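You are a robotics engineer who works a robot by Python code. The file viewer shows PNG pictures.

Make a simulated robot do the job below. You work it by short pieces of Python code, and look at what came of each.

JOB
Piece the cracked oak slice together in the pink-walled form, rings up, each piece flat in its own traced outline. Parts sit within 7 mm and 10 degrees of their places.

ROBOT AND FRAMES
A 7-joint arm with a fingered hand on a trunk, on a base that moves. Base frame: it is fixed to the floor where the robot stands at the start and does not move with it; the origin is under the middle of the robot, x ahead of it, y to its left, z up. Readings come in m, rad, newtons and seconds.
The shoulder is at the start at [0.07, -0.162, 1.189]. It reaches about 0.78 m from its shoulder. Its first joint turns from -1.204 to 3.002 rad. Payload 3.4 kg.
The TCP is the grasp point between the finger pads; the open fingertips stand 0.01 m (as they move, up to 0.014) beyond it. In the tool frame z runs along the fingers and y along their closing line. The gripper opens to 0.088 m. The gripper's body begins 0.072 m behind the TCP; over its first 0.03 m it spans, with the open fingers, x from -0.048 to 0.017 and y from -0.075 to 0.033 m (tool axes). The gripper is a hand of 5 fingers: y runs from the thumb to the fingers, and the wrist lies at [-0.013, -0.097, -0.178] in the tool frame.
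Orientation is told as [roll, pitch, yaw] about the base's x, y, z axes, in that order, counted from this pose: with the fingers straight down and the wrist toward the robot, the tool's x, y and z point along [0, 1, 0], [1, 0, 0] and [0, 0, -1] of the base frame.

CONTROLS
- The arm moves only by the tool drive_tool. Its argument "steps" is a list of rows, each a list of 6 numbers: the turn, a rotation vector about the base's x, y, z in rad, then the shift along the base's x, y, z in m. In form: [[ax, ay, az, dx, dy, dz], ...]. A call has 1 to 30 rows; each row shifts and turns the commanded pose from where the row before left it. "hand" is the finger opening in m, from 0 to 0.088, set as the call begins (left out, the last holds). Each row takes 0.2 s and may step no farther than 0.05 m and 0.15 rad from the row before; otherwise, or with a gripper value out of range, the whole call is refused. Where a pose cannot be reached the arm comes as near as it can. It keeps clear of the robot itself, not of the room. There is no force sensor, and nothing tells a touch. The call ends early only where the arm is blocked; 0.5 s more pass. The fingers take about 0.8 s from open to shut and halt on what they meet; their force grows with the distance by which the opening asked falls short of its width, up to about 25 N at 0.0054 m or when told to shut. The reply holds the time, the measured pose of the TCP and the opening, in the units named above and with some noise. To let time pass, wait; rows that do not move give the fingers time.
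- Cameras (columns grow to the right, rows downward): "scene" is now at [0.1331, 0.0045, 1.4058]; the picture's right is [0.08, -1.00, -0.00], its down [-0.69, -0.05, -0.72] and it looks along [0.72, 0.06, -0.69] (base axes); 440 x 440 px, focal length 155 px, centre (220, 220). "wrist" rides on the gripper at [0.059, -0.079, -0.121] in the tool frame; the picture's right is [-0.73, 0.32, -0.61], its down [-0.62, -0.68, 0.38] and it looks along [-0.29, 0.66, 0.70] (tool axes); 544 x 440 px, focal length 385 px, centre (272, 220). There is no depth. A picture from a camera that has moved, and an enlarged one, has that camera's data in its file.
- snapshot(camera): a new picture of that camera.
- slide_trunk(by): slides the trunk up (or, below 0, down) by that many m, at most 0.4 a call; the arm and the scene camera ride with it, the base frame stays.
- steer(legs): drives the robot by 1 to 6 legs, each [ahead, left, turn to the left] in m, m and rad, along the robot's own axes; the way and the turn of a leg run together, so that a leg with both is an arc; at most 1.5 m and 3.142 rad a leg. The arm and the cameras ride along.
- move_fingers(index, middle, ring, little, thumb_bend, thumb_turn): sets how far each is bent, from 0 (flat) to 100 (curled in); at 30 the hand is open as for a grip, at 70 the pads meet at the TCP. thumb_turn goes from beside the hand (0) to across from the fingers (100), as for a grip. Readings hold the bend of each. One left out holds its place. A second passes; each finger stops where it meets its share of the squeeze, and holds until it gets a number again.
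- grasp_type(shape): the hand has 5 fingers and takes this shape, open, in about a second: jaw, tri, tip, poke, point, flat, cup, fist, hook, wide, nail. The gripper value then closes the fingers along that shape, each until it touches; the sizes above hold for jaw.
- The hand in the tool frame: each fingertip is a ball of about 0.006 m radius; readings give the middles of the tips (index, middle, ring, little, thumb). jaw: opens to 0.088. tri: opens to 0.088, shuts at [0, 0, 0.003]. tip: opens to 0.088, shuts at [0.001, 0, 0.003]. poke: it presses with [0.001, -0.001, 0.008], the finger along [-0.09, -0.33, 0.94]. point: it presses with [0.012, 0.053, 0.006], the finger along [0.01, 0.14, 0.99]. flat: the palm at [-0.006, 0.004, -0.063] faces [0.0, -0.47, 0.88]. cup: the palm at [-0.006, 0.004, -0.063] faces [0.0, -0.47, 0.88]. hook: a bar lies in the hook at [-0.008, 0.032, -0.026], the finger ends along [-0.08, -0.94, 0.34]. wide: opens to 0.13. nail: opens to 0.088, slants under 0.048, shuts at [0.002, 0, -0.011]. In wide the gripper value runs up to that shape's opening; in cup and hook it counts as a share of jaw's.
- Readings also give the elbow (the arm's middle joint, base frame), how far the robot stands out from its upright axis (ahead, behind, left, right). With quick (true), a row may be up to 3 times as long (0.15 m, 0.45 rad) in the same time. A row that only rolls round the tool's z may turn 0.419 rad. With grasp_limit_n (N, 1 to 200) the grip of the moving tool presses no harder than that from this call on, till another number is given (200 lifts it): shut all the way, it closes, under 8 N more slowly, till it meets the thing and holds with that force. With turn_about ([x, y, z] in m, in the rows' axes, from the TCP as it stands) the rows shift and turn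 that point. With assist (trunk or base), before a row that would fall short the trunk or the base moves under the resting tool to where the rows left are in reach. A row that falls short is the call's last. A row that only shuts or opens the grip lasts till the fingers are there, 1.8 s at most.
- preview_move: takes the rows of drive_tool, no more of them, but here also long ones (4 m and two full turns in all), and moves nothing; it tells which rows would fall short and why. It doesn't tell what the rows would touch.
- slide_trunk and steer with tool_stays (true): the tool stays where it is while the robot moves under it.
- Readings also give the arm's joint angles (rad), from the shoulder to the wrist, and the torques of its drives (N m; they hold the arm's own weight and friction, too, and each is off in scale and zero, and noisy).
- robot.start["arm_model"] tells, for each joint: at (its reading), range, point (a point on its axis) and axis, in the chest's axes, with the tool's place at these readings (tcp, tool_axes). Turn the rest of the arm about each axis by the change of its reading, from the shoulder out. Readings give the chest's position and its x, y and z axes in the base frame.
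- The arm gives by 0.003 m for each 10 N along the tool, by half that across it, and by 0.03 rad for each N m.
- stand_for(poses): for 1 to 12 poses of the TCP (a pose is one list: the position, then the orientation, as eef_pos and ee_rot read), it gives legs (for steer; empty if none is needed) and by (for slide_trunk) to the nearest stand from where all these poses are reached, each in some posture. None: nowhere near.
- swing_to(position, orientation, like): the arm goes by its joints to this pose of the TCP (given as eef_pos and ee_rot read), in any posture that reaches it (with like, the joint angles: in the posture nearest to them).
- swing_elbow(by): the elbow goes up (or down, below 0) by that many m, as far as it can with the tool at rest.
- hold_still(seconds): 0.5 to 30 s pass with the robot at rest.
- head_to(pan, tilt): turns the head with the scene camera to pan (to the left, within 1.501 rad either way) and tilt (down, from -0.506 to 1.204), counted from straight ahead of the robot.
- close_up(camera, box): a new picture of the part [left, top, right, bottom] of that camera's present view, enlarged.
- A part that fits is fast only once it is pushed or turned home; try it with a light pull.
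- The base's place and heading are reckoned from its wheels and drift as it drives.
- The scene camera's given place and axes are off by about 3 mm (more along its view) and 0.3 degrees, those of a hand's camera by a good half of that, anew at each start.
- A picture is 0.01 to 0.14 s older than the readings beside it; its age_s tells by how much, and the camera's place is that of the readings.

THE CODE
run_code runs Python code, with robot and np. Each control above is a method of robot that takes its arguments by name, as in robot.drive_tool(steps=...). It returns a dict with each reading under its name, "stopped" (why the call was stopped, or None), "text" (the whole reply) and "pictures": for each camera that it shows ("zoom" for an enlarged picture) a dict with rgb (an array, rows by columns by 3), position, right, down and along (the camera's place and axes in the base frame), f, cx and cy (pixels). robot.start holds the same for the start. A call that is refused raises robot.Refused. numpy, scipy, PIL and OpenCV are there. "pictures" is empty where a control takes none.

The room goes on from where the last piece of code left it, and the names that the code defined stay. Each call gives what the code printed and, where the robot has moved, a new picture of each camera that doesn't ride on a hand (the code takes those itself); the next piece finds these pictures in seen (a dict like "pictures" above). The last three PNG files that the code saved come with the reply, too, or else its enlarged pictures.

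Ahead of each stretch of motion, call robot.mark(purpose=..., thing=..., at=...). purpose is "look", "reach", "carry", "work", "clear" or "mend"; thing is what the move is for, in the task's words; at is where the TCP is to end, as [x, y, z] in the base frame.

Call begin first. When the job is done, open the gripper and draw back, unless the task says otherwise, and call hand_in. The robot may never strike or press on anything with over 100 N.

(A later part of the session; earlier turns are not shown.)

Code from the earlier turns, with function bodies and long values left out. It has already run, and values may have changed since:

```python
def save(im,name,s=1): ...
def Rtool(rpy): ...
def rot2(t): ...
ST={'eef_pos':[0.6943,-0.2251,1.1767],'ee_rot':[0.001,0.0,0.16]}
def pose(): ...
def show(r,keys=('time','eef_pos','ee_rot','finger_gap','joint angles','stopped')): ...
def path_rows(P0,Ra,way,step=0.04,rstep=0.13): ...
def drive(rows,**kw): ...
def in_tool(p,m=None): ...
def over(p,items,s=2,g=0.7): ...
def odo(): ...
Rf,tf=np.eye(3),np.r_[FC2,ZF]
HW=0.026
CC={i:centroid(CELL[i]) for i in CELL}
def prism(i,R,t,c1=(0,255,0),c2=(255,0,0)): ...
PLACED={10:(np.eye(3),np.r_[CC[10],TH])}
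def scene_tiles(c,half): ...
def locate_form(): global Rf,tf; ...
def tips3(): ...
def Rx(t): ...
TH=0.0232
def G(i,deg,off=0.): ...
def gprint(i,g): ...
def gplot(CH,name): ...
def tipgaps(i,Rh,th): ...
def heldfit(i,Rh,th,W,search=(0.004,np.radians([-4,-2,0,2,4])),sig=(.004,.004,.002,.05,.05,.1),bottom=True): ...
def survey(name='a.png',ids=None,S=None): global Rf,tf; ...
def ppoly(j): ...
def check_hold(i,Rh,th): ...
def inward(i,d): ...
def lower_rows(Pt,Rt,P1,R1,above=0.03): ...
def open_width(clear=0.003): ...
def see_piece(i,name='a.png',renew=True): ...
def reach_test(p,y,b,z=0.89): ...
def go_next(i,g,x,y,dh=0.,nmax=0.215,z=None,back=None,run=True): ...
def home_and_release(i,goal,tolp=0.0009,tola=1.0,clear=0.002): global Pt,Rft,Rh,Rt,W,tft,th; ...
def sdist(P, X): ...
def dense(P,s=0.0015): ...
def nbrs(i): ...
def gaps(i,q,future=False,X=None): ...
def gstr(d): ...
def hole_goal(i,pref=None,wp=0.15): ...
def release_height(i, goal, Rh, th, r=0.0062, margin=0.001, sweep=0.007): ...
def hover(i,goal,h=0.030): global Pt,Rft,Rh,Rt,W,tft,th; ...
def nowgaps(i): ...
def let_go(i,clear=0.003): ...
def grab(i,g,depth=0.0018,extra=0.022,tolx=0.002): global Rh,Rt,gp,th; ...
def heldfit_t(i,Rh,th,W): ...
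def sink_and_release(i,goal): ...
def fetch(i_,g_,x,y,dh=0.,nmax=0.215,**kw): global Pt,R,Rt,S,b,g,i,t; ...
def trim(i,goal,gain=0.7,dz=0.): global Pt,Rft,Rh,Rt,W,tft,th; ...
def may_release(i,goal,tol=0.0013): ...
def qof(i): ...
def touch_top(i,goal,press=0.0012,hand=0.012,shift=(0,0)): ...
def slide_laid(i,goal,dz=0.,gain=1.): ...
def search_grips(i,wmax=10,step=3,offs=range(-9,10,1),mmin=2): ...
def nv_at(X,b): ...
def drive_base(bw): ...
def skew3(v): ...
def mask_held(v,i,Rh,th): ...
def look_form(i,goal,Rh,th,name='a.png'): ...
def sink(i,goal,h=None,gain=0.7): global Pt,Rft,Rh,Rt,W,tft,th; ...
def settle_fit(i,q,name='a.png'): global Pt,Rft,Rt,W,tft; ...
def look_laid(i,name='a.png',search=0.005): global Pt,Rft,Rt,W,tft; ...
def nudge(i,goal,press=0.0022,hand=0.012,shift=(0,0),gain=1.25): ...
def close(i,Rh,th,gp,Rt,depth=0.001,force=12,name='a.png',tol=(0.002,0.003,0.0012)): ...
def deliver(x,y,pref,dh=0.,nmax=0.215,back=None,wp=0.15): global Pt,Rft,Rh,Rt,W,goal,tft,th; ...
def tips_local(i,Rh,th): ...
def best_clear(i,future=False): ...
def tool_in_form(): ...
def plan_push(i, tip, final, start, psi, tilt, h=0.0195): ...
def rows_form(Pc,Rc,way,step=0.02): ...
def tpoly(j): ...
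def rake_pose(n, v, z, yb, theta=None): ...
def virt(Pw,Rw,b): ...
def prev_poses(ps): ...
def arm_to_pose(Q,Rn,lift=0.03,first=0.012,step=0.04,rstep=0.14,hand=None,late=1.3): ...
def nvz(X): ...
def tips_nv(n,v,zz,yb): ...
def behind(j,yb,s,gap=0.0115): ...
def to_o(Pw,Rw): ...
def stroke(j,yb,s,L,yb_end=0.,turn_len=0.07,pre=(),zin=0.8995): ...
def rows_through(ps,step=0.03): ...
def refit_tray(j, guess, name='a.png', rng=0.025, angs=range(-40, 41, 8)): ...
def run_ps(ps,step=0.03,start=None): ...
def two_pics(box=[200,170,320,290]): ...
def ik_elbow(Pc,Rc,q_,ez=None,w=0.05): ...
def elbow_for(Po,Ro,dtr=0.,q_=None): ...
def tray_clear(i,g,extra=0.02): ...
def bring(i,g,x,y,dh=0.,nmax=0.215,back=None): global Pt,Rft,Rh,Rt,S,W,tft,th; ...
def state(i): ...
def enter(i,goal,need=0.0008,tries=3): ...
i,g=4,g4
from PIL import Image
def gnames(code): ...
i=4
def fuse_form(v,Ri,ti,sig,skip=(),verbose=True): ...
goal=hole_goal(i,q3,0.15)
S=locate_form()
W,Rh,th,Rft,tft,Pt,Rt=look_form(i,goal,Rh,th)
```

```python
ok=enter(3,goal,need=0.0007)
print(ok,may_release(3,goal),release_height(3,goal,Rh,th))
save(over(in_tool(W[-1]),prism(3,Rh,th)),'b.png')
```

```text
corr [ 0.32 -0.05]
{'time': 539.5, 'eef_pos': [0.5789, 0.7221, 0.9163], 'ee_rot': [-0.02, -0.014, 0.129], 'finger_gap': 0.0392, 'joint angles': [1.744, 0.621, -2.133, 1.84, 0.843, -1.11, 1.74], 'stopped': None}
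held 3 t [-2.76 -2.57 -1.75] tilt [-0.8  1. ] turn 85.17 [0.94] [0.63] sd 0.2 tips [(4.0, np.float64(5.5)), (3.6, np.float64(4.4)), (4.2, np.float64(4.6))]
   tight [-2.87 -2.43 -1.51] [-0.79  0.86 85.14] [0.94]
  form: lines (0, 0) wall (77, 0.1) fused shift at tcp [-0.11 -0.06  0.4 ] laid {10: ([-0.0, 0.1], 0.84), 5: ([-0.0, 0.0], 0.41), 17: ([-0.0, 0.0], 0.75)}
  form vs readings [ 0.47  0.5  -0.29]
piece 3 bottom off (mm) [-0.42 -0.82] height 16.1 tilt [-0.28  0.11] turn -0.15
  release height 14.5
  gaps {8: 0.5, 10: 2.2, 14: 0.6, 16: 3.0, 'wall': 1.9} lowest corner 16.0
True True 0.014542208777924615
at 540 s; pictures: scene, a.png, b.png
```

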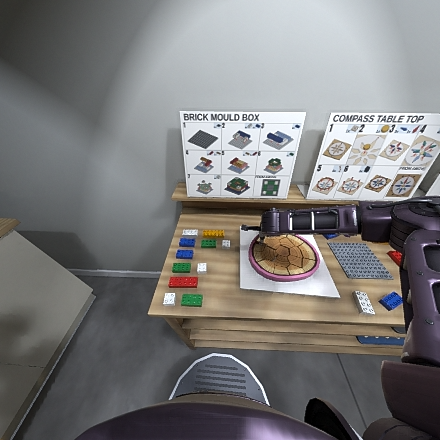

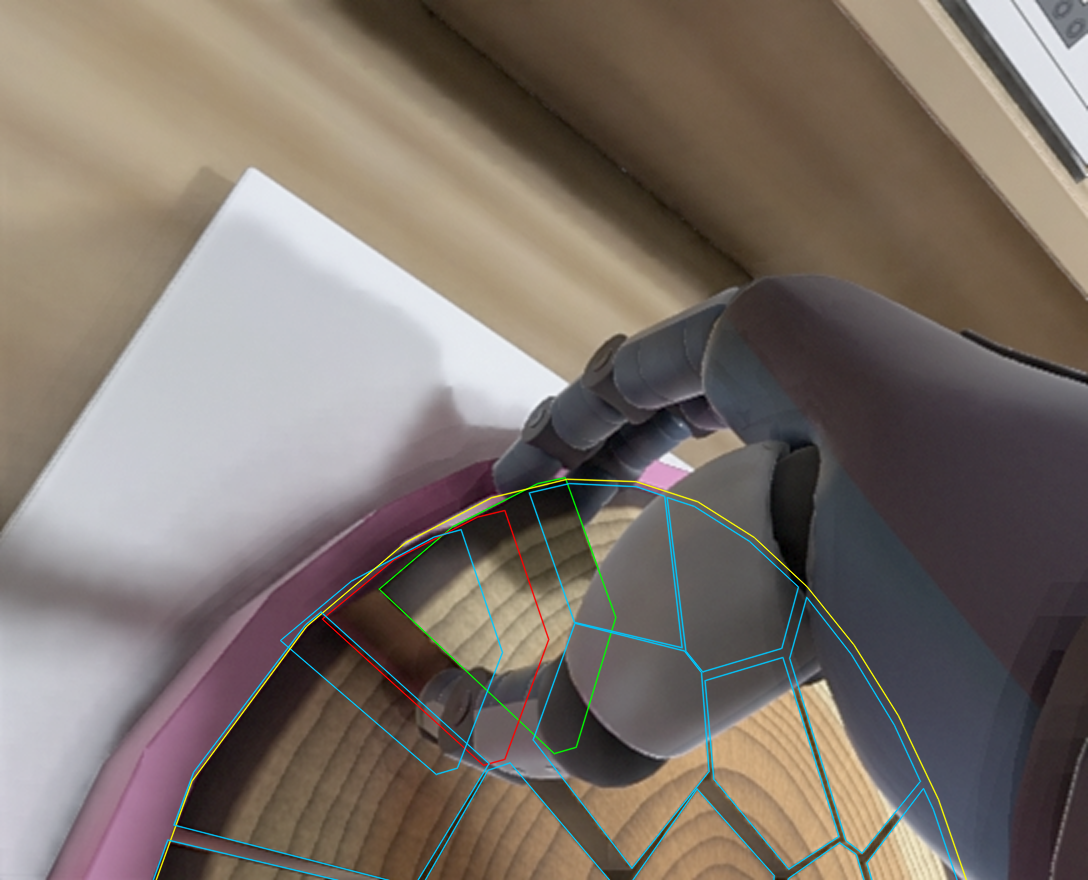

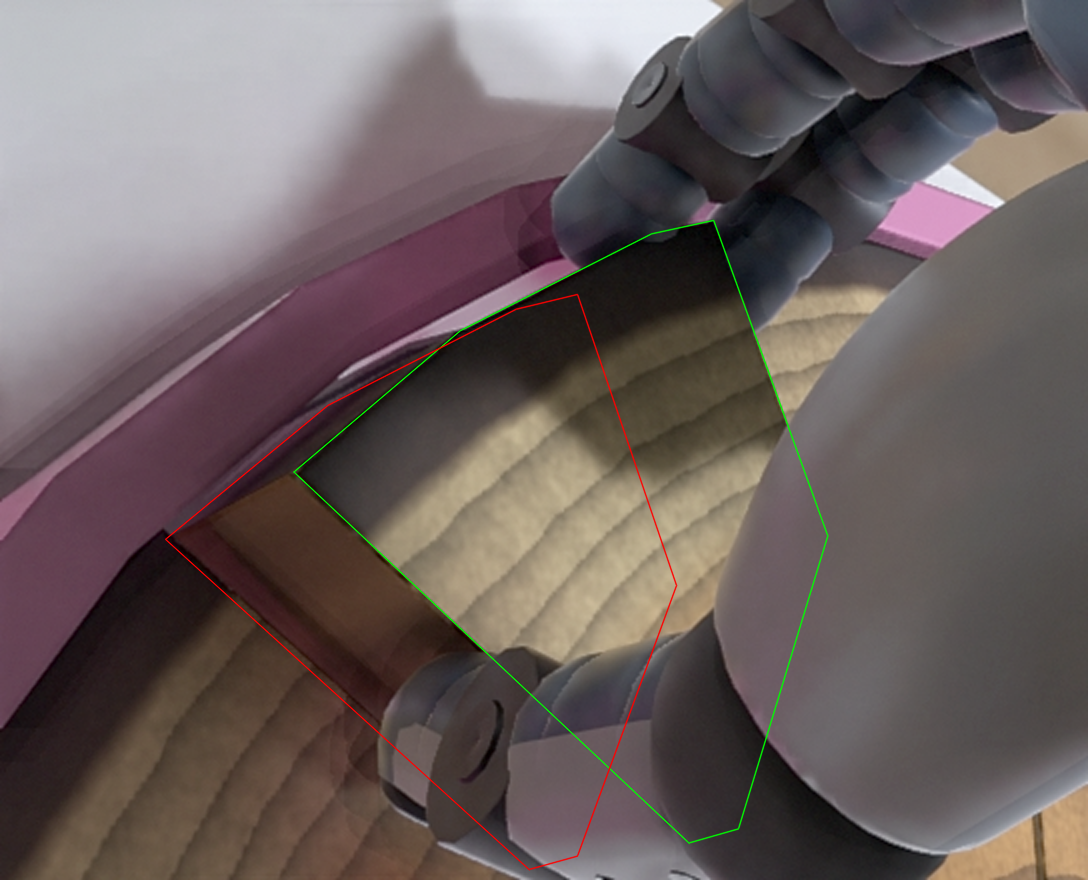

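```python
ok=let_go(3); print(ok, (qof(3)-np.r_[CC[3],0])*[1e3,1e3,57.3], gstr(gaps(3,qof(3))))
Image.fromarray(robot.close_up(camera='wrist',box=[70,180,390,440])['pictures']['zoom']['rgb']).resize((1088,880)).save('w.png')
```

```text
540.9 0.0544 [[0.0081, 0.0331, 0.0033], [-0.0077, 0.0324, 0.0037], [-0.0001, -0.0344, 0.0016]]
  form: lines (8, 0.09) wall (84, 0.1) fused shift at tcp [-0.61  0.41 -0.46] laid {10: ([0.5, -0.1], 0.79), 5: ([-0.0, -0.2], 0.42), 17: ([0.1, -0.2], 0.72)}
settled [0.97] [0.8]
piece 3 bottom off (mm) [ 1.6  -1.77] height -0.43 tilt [ 0.06 -0.08] turn -2.01
piece 3 bottom off (mm) [ 1.39 -1.6 ] height -0.09 tilt [0. 0.] turn -2.01
  gaps {8: 0.5, 10: 2.1, 14: 0.6, 16: 2.4, 'wall': 1.5}
True [ 1.3852 -1.5999 -2.0081] {8: 0.5, 10: 2.1, 14: 0.6, 16: 2.4, 'wall': 1.5}
at 541 s; pictures: scene, a.png, w.png
```

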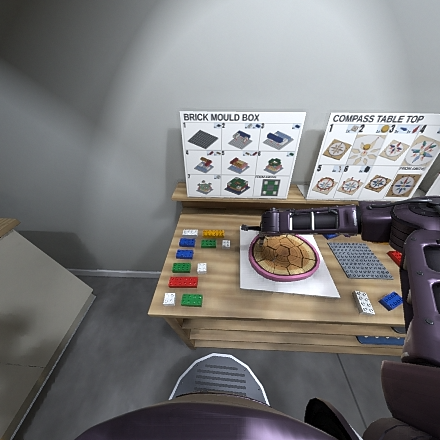

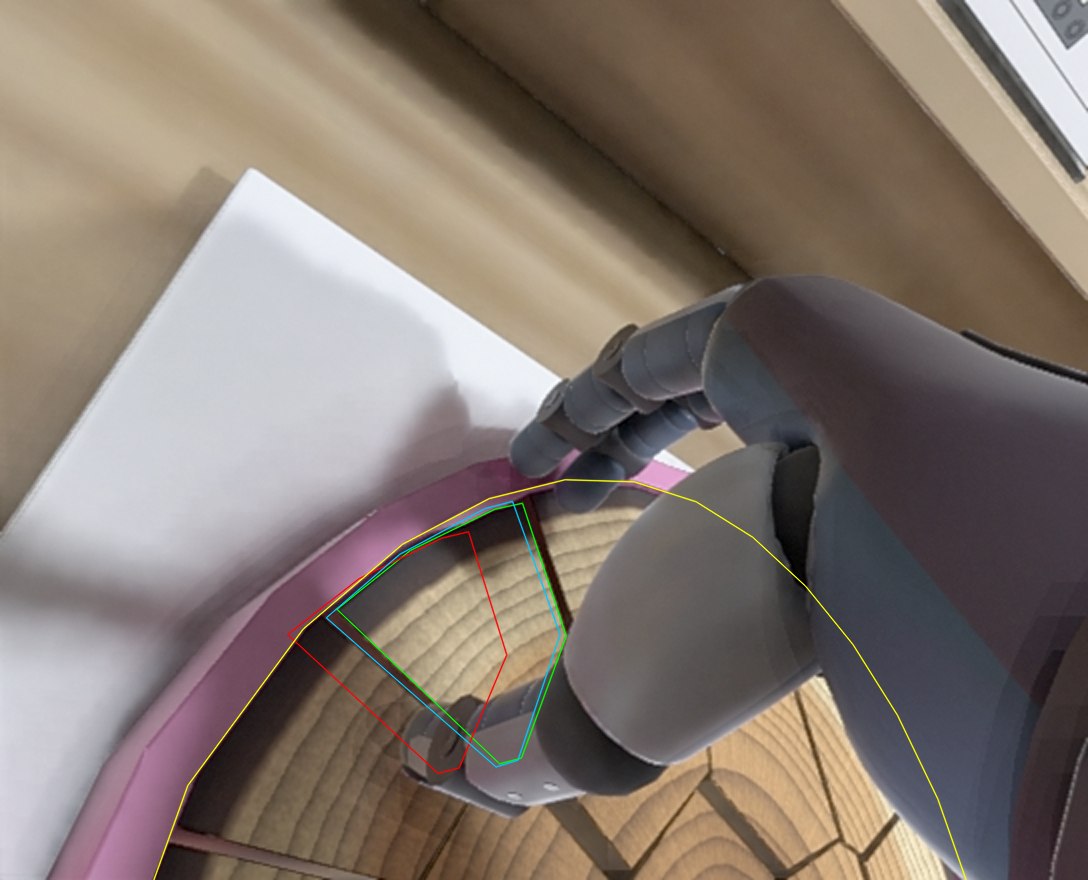

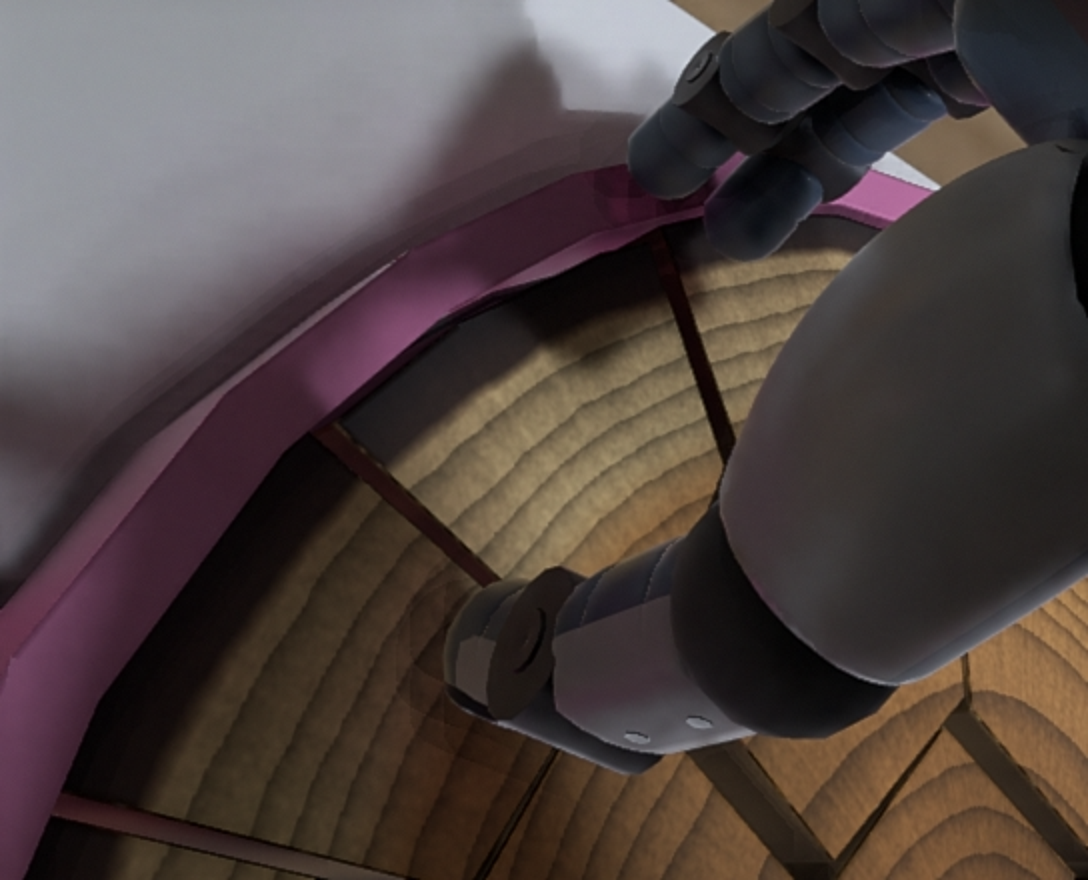

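```python
o_=odo(); Rb_=rot2(o_[2]); Pn,Rn_=pose()
tg_=np.r_[o_[:2]+Rb_@np.array([0.46,-0.38]),1.05]; Rg=Rtool([0,0,o_[2]+np.radians(0)])
back_=np.r_[-Rb_[:,0],0]
rows=[[0,0,0,0,0,0.015]]+path_rows(Pn+[0,0,0.015],Rn_,[(Pn+[0,0,0.06]+0.015*back_,Rn_),(tg_,Rg)],step=0.04)
pv=robot.preview_move(steps=rows); print(pv['text'],len(rows))
if 'every row is in reach' in pv['text']:
    robot.mark(purpose='clear',thing='oak slice in the form',at=[*map(float,tg_)])
    show(drive(rows,hand=0.088)); print(ST['elbow'],tips3())
    Sf=survey('b.png')
```

```text
every row is in reach
fingertips at the last pose, as now bent (base frame): [[0.611, 0.482, 1.046], [0.616, 0.469, 1.046], [0.584, 0.442, 1.096], [0.587, 0.433, 1.102], [0.551, 0.452, 1.047]] 10
{'time': 544.0, 'eef_pos': [0.5833, 0.4626, 1.0488], 'ee_rot': [0.003, -0.005, 0.363], 'finger_gap': 0.0859, 'joint angles': [2.129, 1.503, -2.019, 1.916, 1.37, -1.065, 0.459], 'stopped': None}
[0.2876, 0.2575, 1.2024] [[0.0065, 0.0479, 0.0022], [-0.0077, 0.0498, 0.0042], [-0.0001, -0.0501, 0.0011]]
form (0, 0) (595, 0.09)
10 off   1.4   1.2 turn  -0.6  moved -0.1  0.1 [0.98] [0.96] 
18 off   1.8  -1.1 turn  -0.3  moved -0.1 -0.0 [0.98] [1.0] 
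 9 off  -0.6  -0.7 turn  -0.2  moved -0.1  0.1 [0.98] [0.92] 
 7 off   0.3  -1.0 turn  -0.6  moved -0.1  0.0 [0.97] [0.97] 
11 off  -0.4   1.7 turn  -1.0  moved -0.1  0.2 [0.99] [0.99] 
12 off  -1.3  -2.4 turn  -0.8  moved -0.1 -0.0 [0.98] [0.98] 
16 off   2.6  -1.7 turn  -0.8  moved -0.0 -0.1 [0.98] [0.97] 
15 off   1.6   1.5 turn  -0.1  moved -0.1  0.1 [0.99] [0.99] 
 5 off  -0.0  -2.7 turn  -1.5  moved -0.1  0.0 [0.98] [0.98] 
13 off  -1.3   0.5 turn   0.7  moved -0.1  0.2 [0.99] [1.0] 
 6 off  -0.9   4.0 turn   1.2  moved -0.1  0.1 [0.98] [1.0] 
17 off   1.1  -0.7 turn  -0.7  moved -0.1  0.0 [0.99] [1.0] 
14 off   3.8  -0.5 turn  -1.6  moved -0.1 -0.0 [0.99] [1.0] 
 8 off   0.1   2.5 turn   1.0  moved -0.1  0.1 [0.98] [1.0] 
 0 off   0.5   0.7 turn   0.2  moved -0.1  0.0 [0.97] [1.0] 
 4 off  -1.0  -0.2 turn  -1.4  moved -0.1  0.1 [1.0] [0.92] 
 2 off   1.2   0.9 turn  -0.5  moved -0.0  0.0 [0.97] [1.0] 
 1 off  -0.2   0.6 turn  -1.8  moved -0.1  0.1 [0.99] [0.99] 
 3 off   0.8  -1.2 turn  -1.9  moved -0.6  0.4 [0.99] [0.99]
at 544 s; pictures: scene, b.png
```

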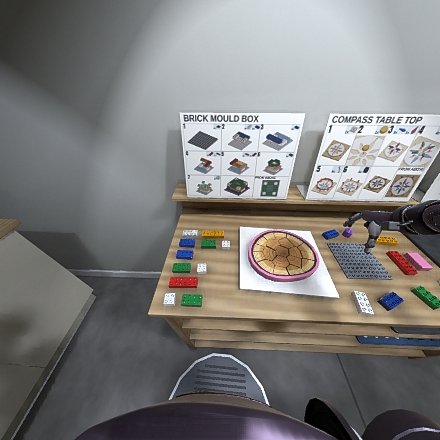

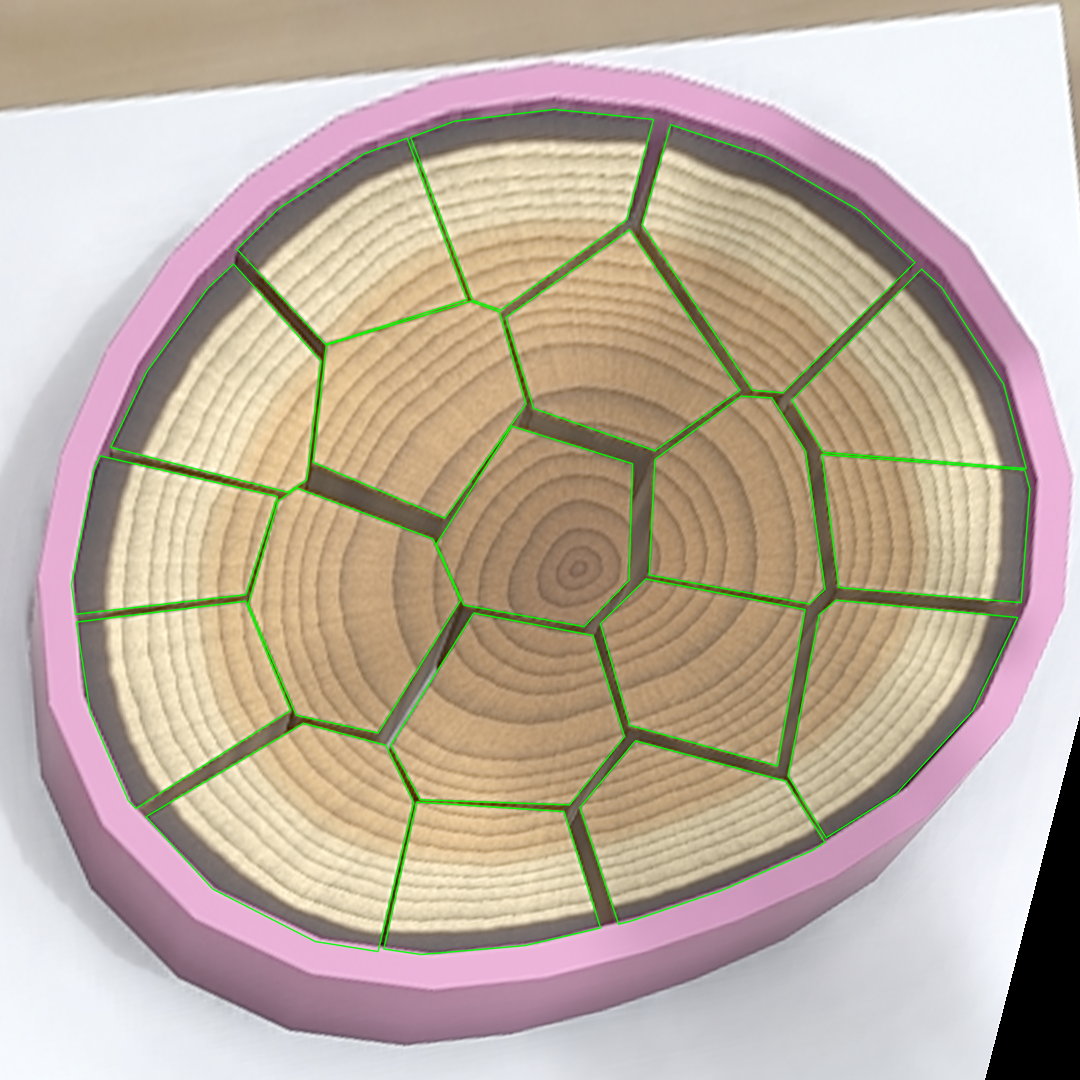

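```python
Image.fromarray(robot.close_up(camera='scene',box=[240,215,330,295])['pictures']['zoom']['rgb']).resize((1080,960)).save('a.png')
Image.fromarray(robot.close_up(camera='scene',box=[140,100,440,370])['pictures']['zoom']['rgb']).resize((1100,990)).save('b.png')
Image.fromarray(robot.start['pictures']['scene']['rgb']).resize((1100,1100)).save('c.png')
print(max(np.linalg.norm(qof(j)[:2]-CC[j]) for j in PLACED)*1e3, max(abs(np.degrees(qof(j)[2])) for j in PLACED), len(PLACED))
```

```text
4.0663909694770926 1.8632552970536862 19
at 544 s; pictures: a.png, b.png, c.png
```

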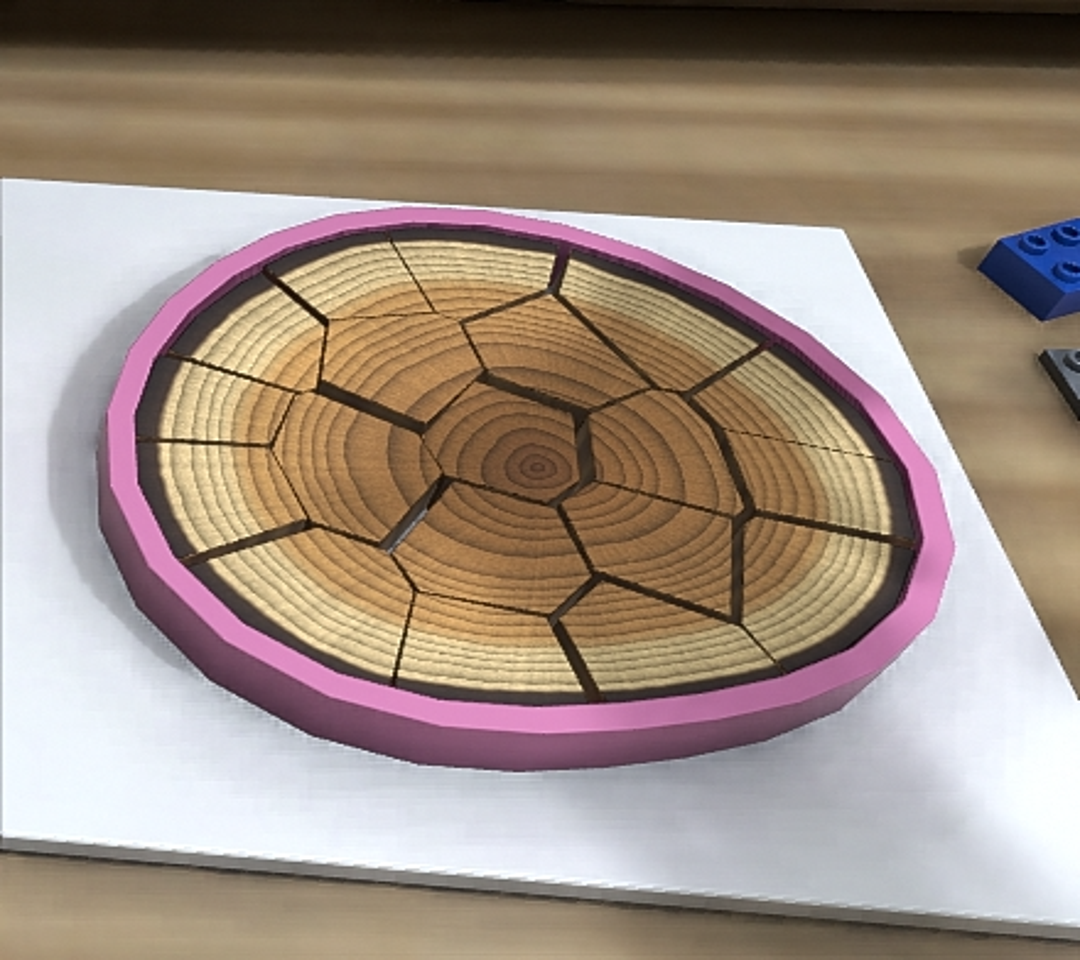

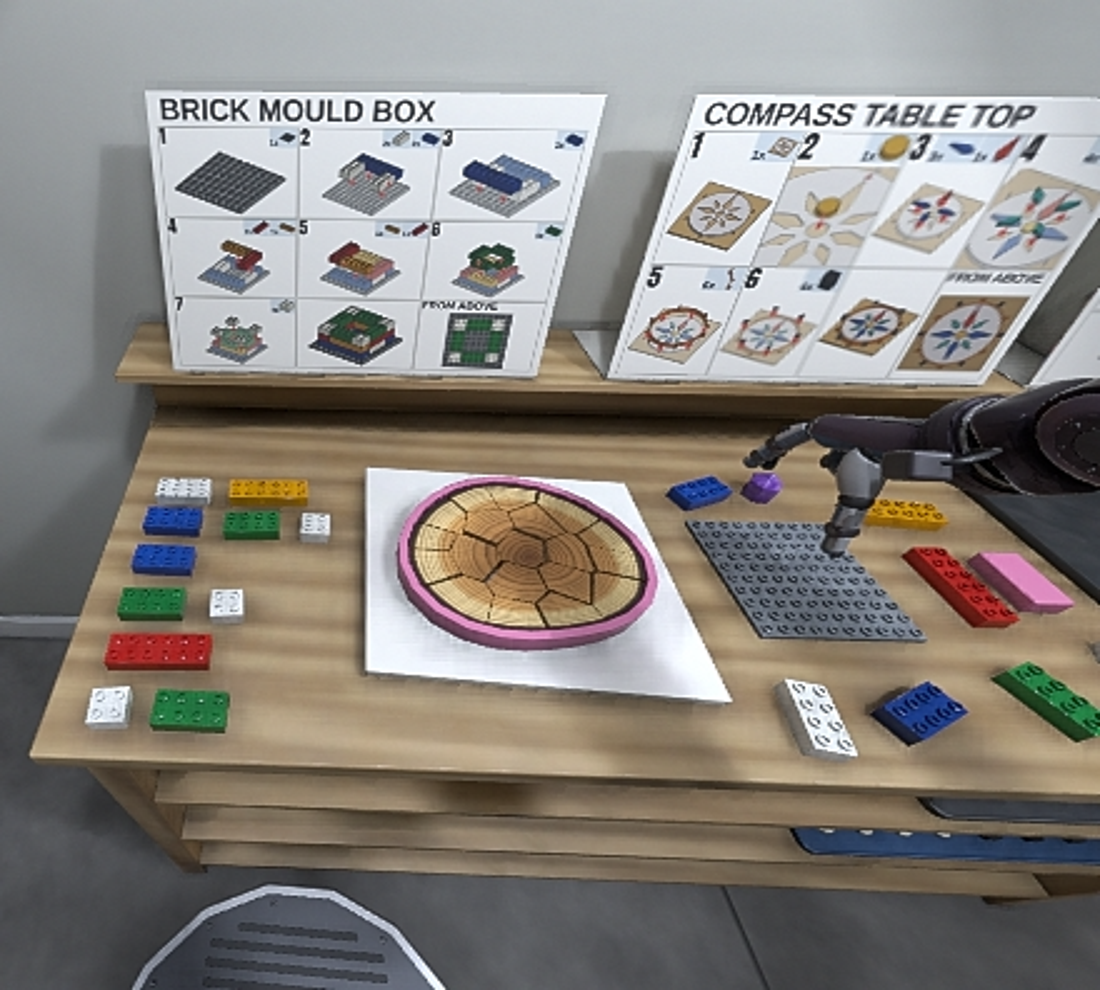

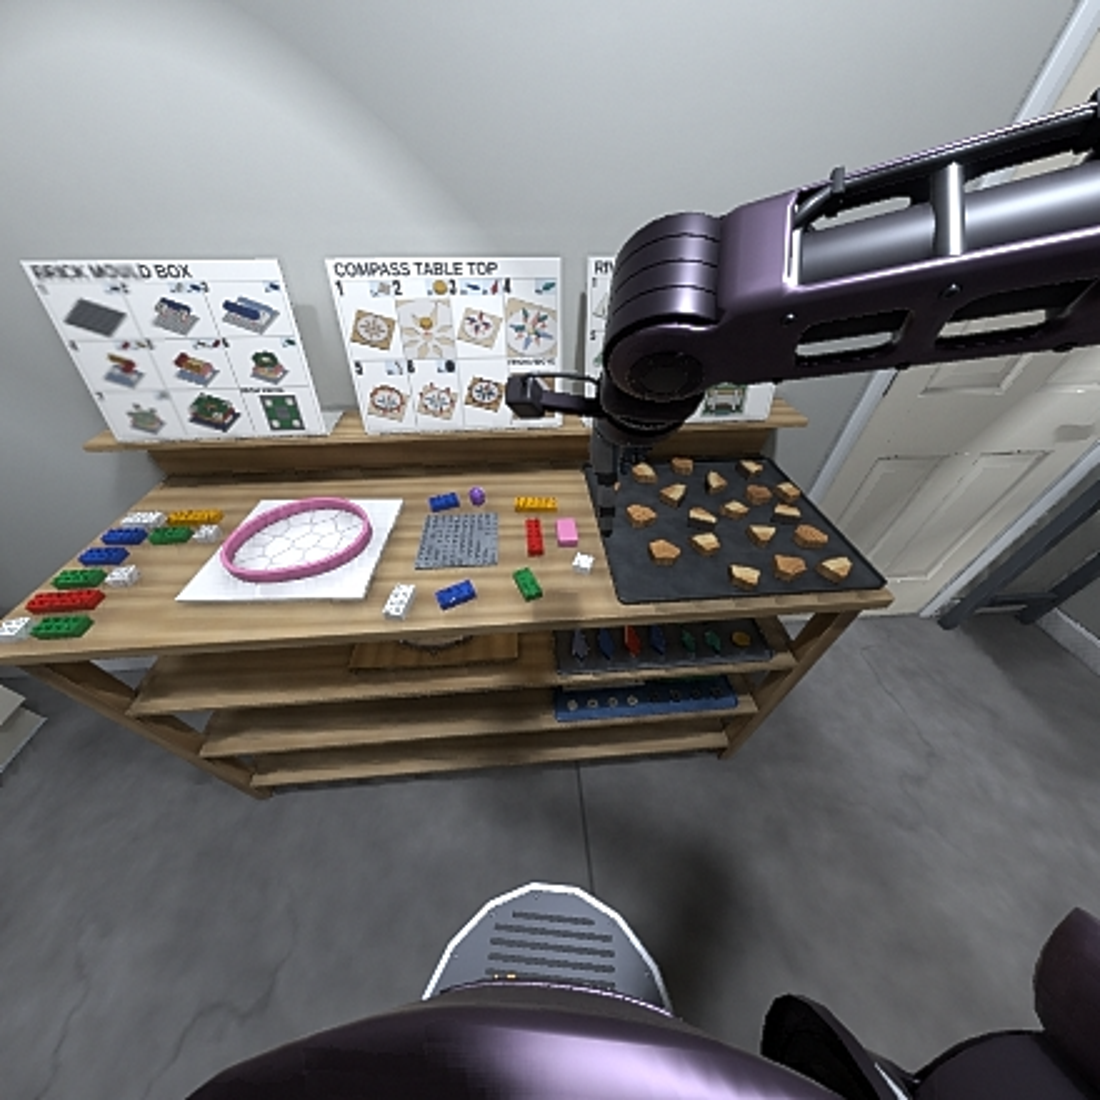

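Request:
hand_in()

```text
Handed in.
```

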